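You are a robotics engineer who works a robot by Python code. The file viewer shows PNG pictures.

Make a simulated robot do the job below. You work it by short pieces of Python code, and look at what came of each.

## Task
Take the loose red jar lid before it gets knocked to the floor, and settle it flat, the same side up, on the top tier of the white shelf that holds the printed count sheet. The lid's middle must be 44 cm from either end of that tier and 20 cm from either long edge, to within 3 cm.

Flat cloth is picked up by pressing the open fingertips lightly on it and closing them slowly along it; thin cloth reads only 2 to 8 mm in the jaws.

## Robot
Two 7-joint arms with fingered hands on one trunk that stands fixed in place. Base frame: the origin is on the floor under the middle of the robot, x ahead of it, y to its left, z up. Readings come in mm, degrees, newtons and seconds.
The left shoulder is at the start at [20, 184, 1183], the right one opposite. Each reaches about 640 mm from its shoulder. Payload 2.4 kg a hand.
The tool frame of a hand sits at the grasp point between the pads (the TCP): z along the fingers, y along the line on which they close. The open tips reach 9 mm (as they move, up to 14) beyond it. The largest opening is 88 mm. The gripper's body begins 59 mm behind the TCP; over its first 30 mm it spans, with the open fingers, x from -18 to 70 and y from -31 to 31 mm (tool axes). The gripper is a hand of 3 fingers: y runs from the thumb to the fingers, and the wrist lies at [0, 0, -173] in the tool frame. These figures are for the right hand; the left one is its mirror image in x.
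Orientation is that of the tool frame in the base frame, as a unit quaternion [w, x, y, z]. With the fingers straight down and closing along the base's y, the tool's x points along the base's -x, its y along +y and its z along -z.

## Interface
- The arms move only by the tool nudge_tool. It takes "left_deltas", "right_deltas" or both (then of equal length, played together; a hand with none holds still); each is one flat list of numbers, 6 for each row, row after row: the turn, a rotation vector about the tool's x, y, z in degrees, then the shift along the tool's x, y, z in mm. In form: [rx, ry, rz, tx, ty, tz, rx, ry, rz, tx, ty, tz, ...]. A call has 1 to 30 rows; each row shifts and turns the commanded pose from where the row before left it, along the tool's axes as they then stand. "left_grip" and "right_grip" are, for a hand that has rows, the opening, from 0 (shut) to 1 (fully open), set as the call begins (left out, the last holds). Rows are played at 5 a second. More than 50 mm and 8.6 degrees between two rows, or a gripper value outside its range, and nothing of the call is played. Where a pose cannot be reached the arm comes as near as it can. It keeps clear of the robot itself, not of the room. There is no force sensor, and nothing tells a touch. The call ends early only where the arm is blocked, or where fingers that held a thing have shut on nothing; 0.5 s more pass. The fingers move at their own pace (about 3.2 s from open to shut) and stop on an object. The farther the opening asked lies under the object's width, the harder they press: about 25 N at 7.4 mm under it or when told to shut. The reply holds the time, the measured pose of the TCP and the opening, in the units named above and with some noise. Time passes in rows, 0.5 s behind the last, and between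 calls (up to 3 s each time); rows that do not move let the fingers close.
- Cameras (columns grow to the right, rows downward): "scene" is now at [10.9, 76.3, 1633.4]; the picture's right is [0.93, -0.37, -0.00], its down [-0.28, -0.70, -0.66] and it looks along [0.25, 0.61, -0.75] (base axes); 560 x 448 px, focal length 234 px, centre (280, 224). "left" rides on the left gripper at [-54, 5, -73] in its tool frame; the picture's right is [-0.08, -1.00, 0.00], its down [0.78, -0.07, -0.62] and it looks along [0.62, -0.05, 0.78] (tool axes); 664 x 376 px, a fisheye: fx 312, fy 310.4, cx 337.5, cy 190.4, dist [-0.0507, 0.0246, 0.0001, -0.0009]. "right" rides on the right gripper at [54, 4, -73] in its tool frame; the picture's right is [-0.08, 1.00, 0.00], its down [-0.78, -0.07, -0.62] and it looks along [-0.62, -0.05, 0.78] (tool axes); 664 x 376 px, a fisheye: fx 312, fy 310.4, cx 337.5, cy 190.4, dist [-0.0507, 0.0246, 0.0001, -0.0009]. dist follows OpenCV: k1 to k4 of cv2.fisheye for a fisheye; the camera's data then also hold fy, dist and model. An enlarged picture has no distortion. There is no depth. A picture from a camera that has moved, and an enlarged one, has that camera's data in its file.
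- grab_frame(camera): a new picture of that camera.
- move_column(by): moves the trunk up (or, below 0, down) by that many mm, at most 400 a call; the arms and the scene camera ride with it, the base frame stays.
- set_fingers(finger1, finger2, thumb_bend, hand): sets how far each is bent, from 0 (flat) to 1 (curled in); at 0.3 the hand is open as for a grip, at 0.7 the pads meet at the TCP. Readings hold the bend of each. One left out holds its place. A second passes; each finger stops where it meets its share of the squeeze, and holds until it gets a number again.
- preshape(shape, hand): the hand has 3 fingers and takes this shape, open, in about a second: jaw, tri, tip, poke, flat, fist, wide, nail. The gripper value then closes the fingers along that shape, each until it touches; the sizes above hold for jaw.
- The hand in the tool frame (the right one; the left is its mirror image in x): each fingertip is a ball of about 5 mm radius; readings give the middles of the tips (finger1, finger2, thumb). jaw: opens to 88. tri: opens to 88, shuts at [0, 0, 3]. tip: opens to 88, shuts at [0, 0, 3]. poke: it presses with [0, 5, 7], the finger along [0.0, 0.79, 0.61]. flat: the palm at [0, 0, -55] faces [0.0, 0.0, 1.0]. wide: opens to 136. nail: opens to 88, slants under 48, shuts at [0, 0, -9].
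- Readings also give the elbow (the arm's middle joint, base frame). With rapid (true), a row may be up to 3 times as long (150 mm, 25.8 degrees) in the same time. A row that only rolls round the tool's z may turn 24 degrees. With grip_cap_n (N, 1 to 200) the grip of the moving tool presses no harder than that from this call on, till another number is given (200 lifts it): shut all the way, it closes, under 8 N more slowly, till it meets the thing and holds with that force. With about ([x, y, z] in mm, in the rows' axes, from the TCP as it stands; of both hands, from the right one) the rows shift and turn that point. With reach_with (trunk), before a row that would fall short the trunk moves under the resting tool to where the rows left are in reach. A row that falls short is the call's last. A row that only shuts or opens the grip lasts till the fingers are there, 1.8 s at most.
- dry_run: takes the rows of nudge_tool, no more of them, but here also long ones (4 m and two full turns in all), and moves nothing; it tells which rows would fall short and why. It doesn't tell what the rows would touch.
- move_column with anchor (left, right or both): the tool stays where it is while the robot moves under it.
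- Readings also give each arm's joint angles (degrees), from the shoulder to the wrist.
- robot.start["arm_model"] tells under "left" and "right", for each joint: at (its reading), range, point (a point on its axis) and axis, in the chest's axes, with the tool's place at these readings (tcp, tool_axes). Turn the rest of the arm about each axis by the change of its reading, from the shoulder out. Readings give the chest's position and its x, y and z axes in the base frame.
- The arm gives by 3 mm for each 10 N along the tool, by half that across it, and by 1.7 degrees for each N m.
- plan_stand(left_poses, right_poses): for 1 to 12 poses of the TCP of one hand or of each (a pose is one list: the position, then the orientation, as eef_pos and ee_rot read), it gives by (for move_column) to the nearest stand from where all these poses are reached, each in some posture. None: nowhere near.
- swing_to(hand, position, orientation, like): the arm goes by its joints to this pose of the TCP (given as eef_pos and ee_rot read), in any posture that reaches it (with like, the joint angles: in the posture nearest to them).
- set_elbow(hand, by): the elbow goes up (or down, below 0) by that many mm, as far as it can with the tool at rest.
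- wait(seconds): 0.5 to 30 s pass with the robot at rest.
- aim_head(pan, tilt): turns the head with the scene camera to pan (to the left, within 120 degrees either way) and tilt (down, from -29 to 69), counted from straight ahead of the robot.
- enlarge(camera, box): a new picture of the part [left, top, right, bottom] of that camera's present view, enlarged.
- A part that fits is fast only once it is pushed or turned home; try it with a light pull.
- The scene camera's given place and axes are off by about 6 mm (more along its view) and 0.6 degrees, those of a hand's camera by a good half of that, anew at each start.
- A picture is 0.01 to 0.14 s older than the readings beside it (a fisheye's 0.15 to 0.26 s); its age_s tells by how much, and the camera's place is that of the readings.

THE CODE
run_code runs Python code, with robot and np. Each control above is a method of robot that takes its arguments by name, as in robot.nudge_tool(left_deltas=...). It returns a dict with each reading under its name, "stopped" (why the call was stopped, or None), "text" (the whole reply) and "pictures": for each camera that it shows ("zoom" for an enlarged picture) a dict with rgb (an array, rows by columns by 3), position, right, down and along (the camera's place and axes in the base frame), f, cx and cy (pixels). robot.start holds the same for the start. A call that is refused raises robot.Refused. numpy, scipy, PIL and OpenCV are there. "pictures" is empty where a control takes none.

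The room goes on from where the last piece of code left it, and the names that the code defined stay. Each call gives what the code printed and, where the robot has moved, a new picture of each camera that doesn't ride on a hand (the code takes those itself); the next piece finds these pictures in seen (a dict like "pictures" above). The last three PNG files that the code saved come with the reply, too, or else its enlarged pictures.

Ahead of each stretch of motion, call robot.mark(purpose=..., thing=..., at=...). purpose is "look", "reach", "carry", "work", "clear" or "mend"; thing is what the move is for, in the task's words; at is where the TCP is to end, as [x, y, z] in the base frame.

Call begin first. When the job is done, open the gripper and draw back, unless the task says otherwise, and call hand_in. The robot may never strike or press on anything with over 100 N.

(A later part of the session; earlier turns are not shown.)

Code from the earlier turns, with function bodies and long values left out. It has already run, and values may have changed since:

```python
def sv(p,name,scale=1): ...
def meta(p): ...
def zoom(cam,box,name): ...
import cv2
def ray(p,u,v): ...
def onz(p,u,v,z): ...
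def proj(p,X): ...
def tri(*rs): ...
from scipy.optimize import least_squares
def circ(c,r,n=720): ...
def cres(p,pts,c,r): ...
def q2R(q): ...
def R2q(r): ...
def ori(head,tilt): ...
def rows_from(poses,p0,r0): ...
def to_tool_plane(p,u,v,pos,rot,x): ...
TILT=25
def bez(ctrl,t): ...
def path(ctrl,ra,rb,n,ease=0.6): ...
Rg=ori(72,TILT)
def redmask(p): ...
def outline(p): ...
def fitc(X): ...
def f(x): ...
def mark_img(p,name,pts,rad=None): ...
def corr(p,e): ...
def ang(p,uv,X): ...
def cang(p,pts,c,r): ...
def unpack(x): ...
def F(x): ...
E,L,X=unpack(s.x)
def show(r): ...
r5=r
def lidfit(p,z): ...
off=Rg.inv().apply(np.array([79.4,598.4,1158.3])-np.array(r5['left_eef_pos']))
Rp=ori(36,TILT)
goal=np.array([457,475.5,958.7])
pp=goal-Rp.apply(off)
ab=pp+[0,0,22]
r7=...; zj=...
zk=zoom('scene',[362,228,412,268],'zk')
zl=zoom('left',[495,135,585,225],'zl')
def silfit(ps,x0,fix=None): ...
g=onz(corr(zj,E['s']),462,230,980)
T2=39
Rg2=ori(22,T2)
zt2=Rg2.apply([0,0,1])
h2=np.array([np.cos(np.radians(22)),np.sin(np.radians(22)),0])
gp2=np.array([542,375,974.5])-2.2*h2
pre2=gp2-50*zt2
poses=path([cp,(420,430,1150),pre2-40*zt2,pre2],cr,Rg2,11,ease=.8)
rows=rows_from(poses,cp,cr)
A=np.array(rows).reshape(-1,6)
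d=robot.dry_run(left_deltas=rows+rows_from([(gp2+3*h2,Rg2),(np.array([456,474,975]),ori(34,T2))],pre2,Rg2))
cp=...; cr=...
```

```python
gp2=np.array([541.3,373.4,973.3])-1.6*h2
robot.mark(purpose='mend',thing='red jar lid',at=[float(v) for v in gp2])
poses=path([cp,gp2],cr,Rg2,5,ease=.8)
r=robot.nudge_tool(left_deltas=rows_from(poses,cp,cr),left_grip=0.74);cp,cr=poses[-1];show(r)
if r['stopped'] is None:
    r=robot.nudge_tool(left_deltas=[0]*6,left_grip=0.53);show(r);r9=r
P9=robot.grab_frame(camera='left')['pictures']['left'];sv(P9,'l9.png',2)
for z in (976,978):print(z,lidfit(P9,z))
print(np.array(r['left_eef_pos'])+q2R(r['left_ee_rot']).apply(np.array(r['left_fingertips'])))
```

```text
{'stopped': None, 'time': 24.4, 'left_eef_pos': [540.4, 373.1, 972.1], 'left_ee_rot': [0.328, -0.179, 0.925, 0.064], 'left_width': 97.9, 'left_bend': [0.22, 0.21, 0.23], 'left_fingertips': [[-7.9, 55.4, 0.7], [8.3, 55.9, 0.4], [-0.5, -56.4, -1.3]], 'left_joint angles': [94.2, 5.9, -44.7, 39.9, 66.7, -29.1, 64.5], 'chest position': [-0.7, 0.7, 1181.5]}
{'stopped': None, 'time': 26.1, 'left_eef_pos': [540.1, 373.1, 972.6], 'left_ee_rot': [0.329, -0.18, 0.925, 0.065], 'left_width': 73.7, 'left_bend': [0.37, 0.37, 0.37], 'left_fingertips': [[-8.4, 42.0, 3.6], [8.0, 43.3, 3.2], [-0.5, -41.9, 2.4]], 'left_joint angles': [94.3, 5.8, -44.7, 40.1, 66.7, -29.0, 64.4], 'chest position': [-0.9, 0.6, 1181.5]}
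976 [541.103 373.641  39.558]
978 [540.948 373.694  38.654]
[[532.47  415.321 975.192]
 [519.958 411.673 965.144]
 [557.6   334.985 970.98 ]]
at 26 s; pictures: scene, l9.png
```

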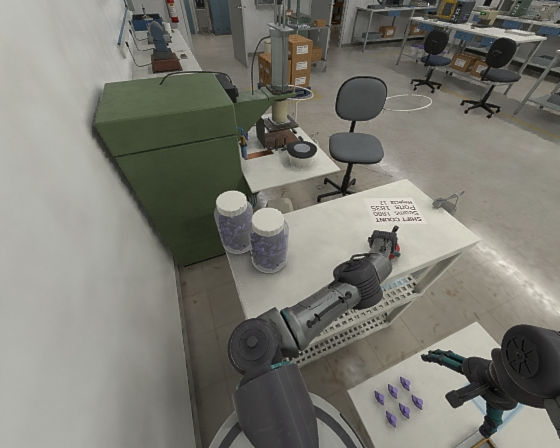

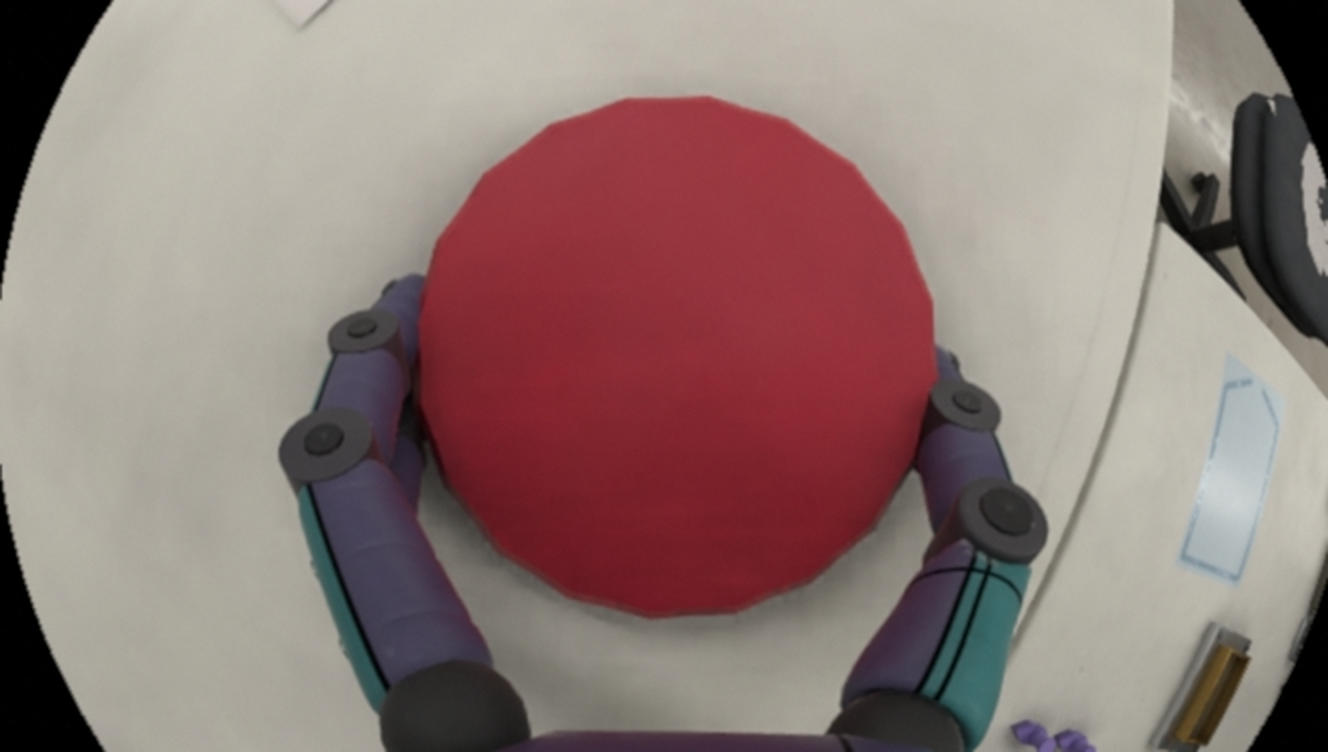

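```python
off2=Rg2.inv().apply(np.array([541.0,373.7,958])-np.array([540.1,373.1,cp[2]]))
Rp2=ori(30,T2);pp2=np.array([457,475.5,957.5])-Rp2.apply(off2);print(pp2)
poses=path([cp,cp+[0,0,18],pp2+[0,0,18],pp2],cr,Rp2,14,ease=.92)
print(np.array([p for p,_ in poses]).round(1))
robot.mark(purpose='carry',thing='red jar lid',at=[float(v) for v in pp2])
r=robot.nudge_tool(left_deltas=rows_from(poses,cp,cr));show(r);r10=r
if r['stopped'] is None: cp,cr=poses[-1]
else: cp=np.array(r['left_eef_pos']);cr=q2R(r['left_ee_rot'])
P10=robot.grab_frame(camera='left')['pictures']['left'];sv(P10,'l10.png',2)
for z in (976,978):print(z,lidfit(P10,z))
```

```text
[456.192 474.781 972.8  ]
[[539.3 373.5 975.8]
 [536.2 377.2 979.2]
 [530.9 383.7 982. ]
 [524.  392.1 984.1]
 [515.9 401.9 985.5]
 [507.1 412.7 986.3]
 [498.  423.8 986.5]
 [488.8 435.  986.2]
 [480.  445.7 985.3]
 [472.  455.5 983.7]
 [465.1 463.9 981.6]
 [459.8 470.4 978.8]
 [456.8 474.1 975.3]
 [456.2 474.8 972.8]]
{'stopped': None, 'time': 29.2, 'left_eef_pos': [457.0, 474.7, 973.0], 'left_ee_rot': [0.323, -0.242, 0.911, 0.085], 'left_width': 74.4, 'left_bend': [0.36, 0.37, 0.36], 'left_fingertips': [[-8.4, 42.0, 3.6], [8.0, 43.3, 3.2], [-0.3, -43.2, 3.1]], 'left_joint angles': [107.3, 20.3, -33.6, 61.8, 78.3, -20.3, 30.0], 'chest position': [-0.8, 0.6, 1182.2]}
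976 [460.298 475.308  39.797]
978 [460.09  475.349  38.913]
at 29 s; pictures: scene, l10.png
```

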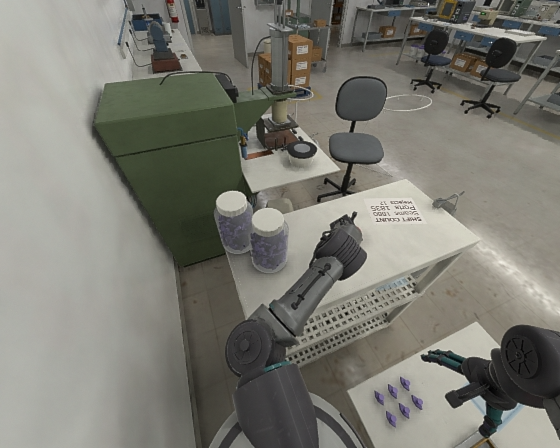

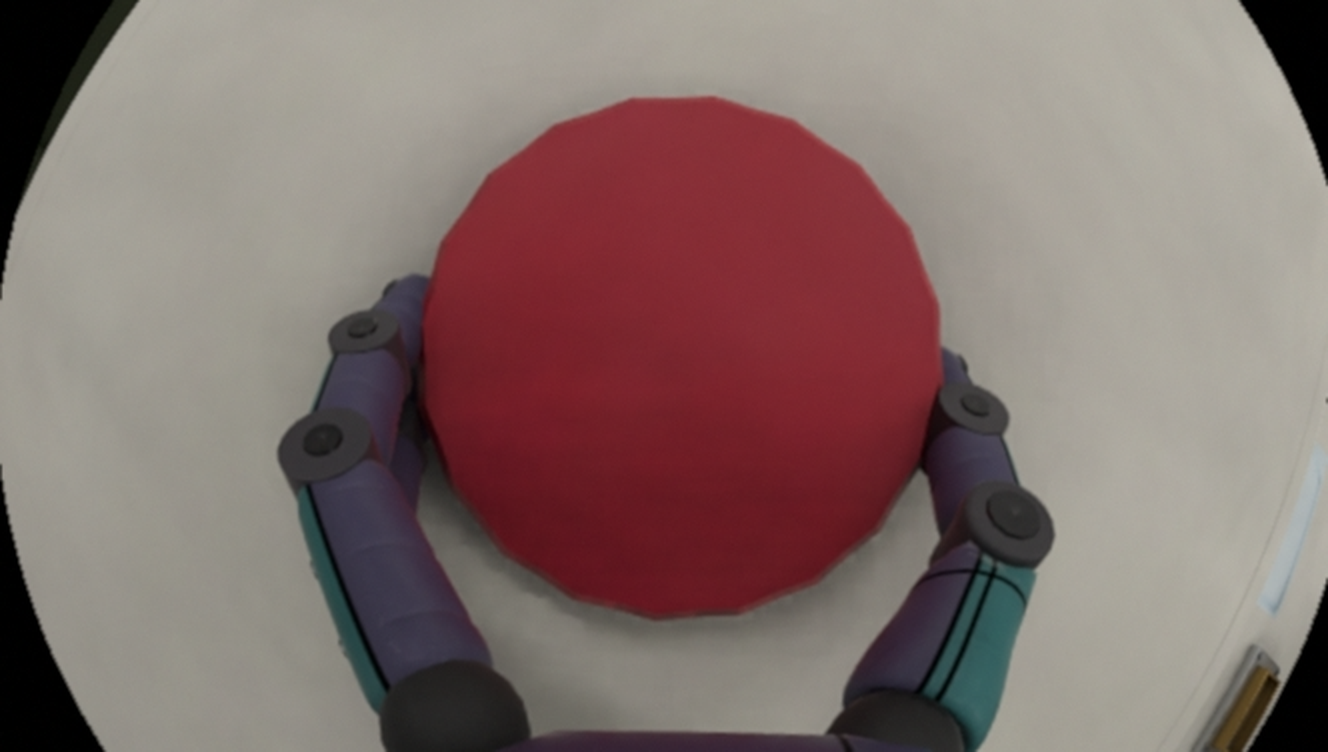

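```python
ztp=cr.apply([0,0,1]);endp=cp+np.array([-65,-38,125])
robot.mark(purpose='clear',thing='red jar lid',at=[float(v) for v in endp])
r=robot.nudge_tool(left_deltas=[0]*6,left_grip=0.78);show(r)
ft=np.array(r['left_fingertips'])
if np.abs(ft[:,1]).min()>50:
    poses=path([cp,cp-60*ztp+[0,0,10],endp],cr,cr,7,ease=.8)
    r=robot.nudge_tool(left_deltas=rows_from(poses,cp,cr));cp,cr=poses[-1];show(r)
P11=robot.grab_frame(camera='left')['pictures']['left'];sv(P11,'l11.png',2)
for z in (976,978):print(z,lidfit(P11,z))
PR=robot.grab_frame(camera='right')['pictures']['right'];sv(PR,'r11.png',2)
```

```text
{'stopped': None, 'time': 31.0, 'left_eef_pos': [456.7, 474.5, 972.5], 'left_ee_rot': [0.323, -0.243, 0.911, 0.085], 'left_width': 105.6, 'left_bend': [0.19, 0.17, 0.1], 'left_fingertips': [[-8.6, 58.5, -2.2], [8.6, 57.6, -2.5], [0.3, -59.5, -2.1]], 'left_joint angles': [107.3, 20.4, -33.5, 61.8, 78.3, -20.3, 29.9], 'chest position': [-0.8, 0.7, 1182.2]}
{'stopped': None, 'time': 32.8, 'left_eef_pos': [391.7, 437.5, 1099.1], 'left_ee_rot': [0.323, -0.243, 0.911, 0.086], 'left_width': 105.6, 'left_bend': [0.18, 0.17, 0.1], 'left_fingertips': [[-8.6, 58.5, -2.2], [8.6, 57.6, -2.5], [0.3, -59.5, -2.1]], 'left_joint angles': [141.0, 7.4, -42.7, 97.4, 75.2, -22.4, 22.7], 'chest position': [-0.9, 0.6, 1182.0]}
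976 [455.972 474.916  39.874]
978 [455.311 474.581  39.511]
at 33 s; pictures: scene, l11.png, r11.png
```

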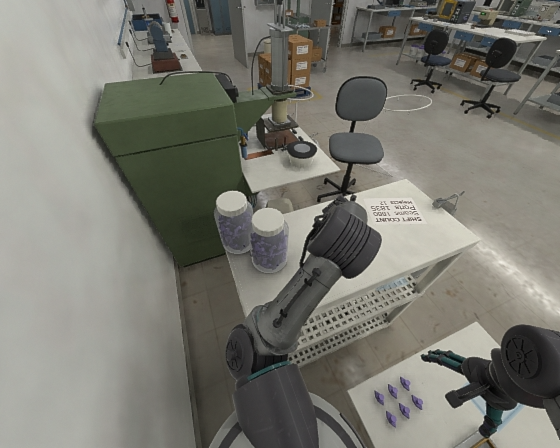

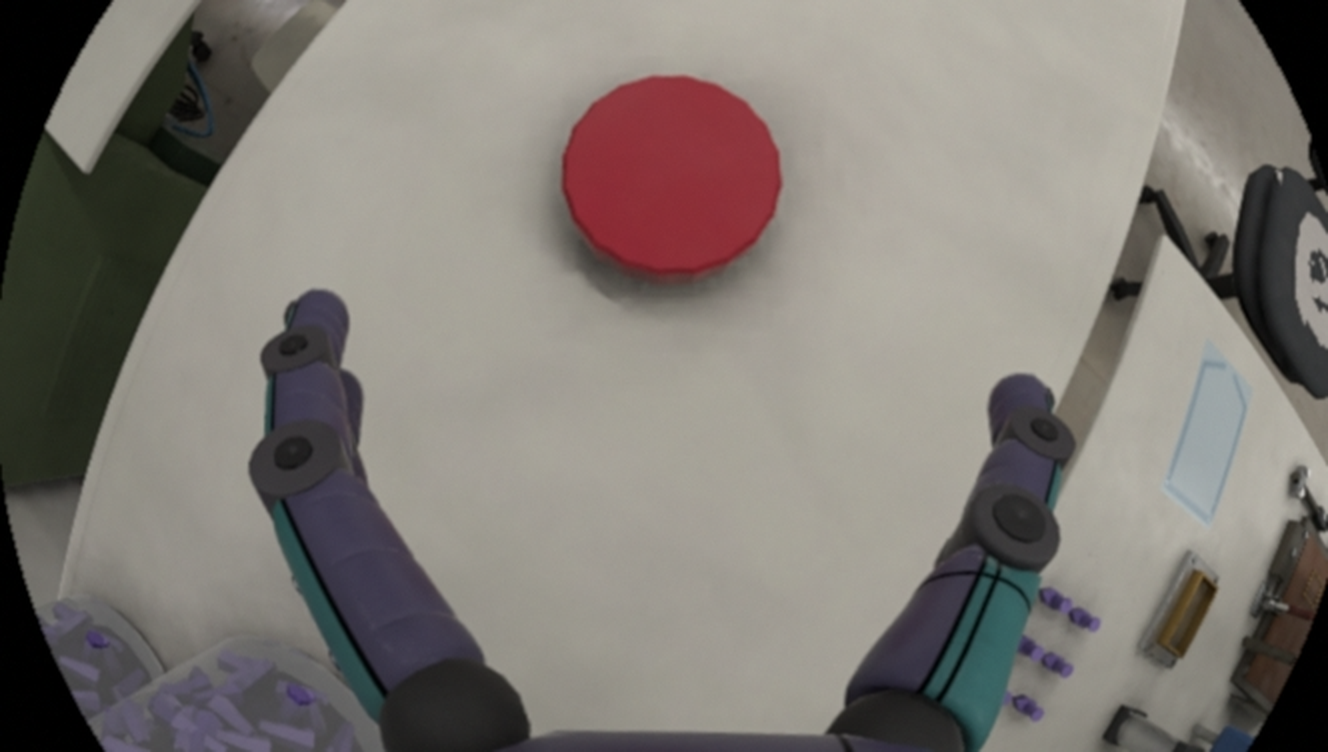

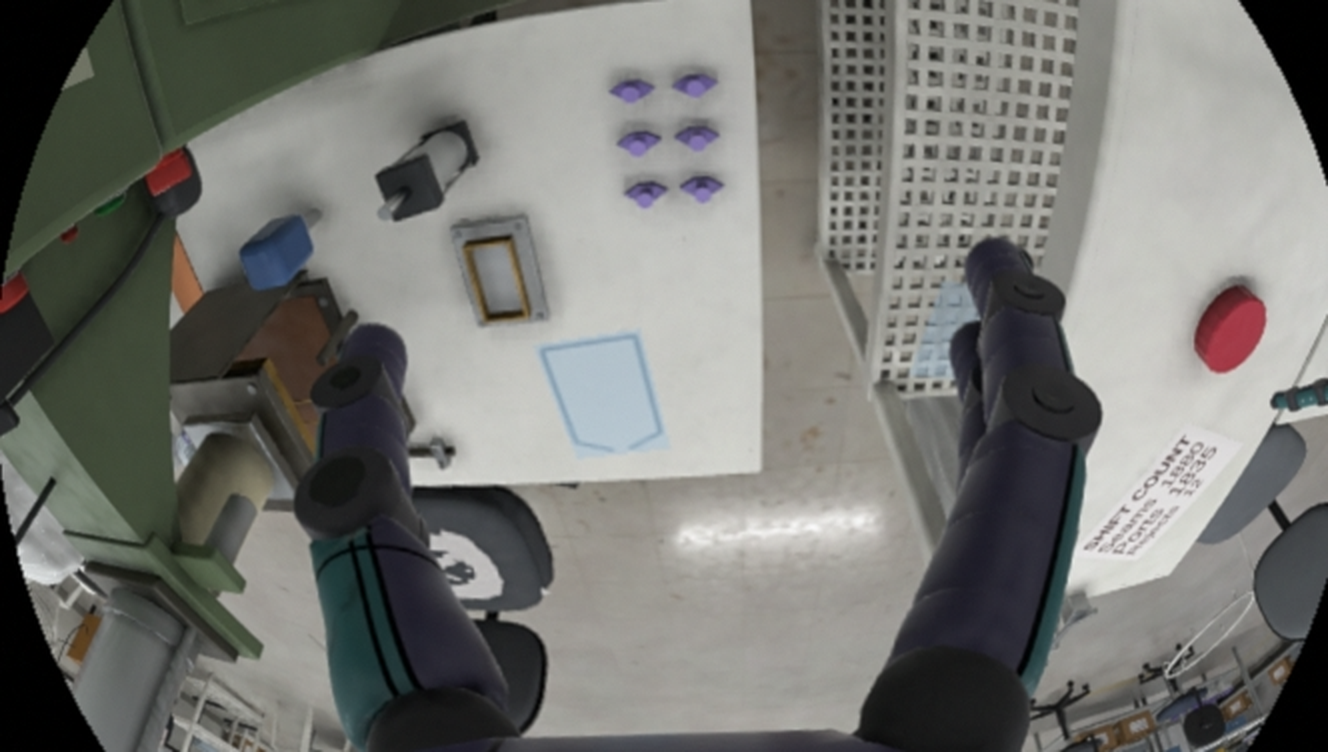

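```python
P12=robot.grab_frame(camera='left')['pictures']['left']
c=lidfit(P12,977);q=corr(P11,E['l'])
far=[onz(q,u/2,v/2,958) for u,v in [(343,3),(212,187),(85,480)]];near=[onz(q,u/2,v/2,958) for u,v in [(1184,5),(1143,188),(1090,335)]]
print(c,far,near)
print('ends',c[0]-20,894-c[0],'long edges',np.mean([p[1] for p in far])-c[1],c[1]-np.mean([p[1] for p in near]))
```

```text
[455.593 474.758  39.876] [array([458.274, 668.644, 958.   ]), array([348.611, 667.172, 958.   ]), array([171.577, 668.588, 958.   ])] [array([805.77 , 280.356, 958.   ]), array([618.098, 278.47 , 958.   ]), array([519.528, 278.709, 958.   ])]
ends 435.5927856696571 438.4072143303429 long edges 193.37682634543688 195.57970206425318
at 33 s; pictures: none, as the robot has not moved
```

Request:
hand_in()

```text
Handed in.
```

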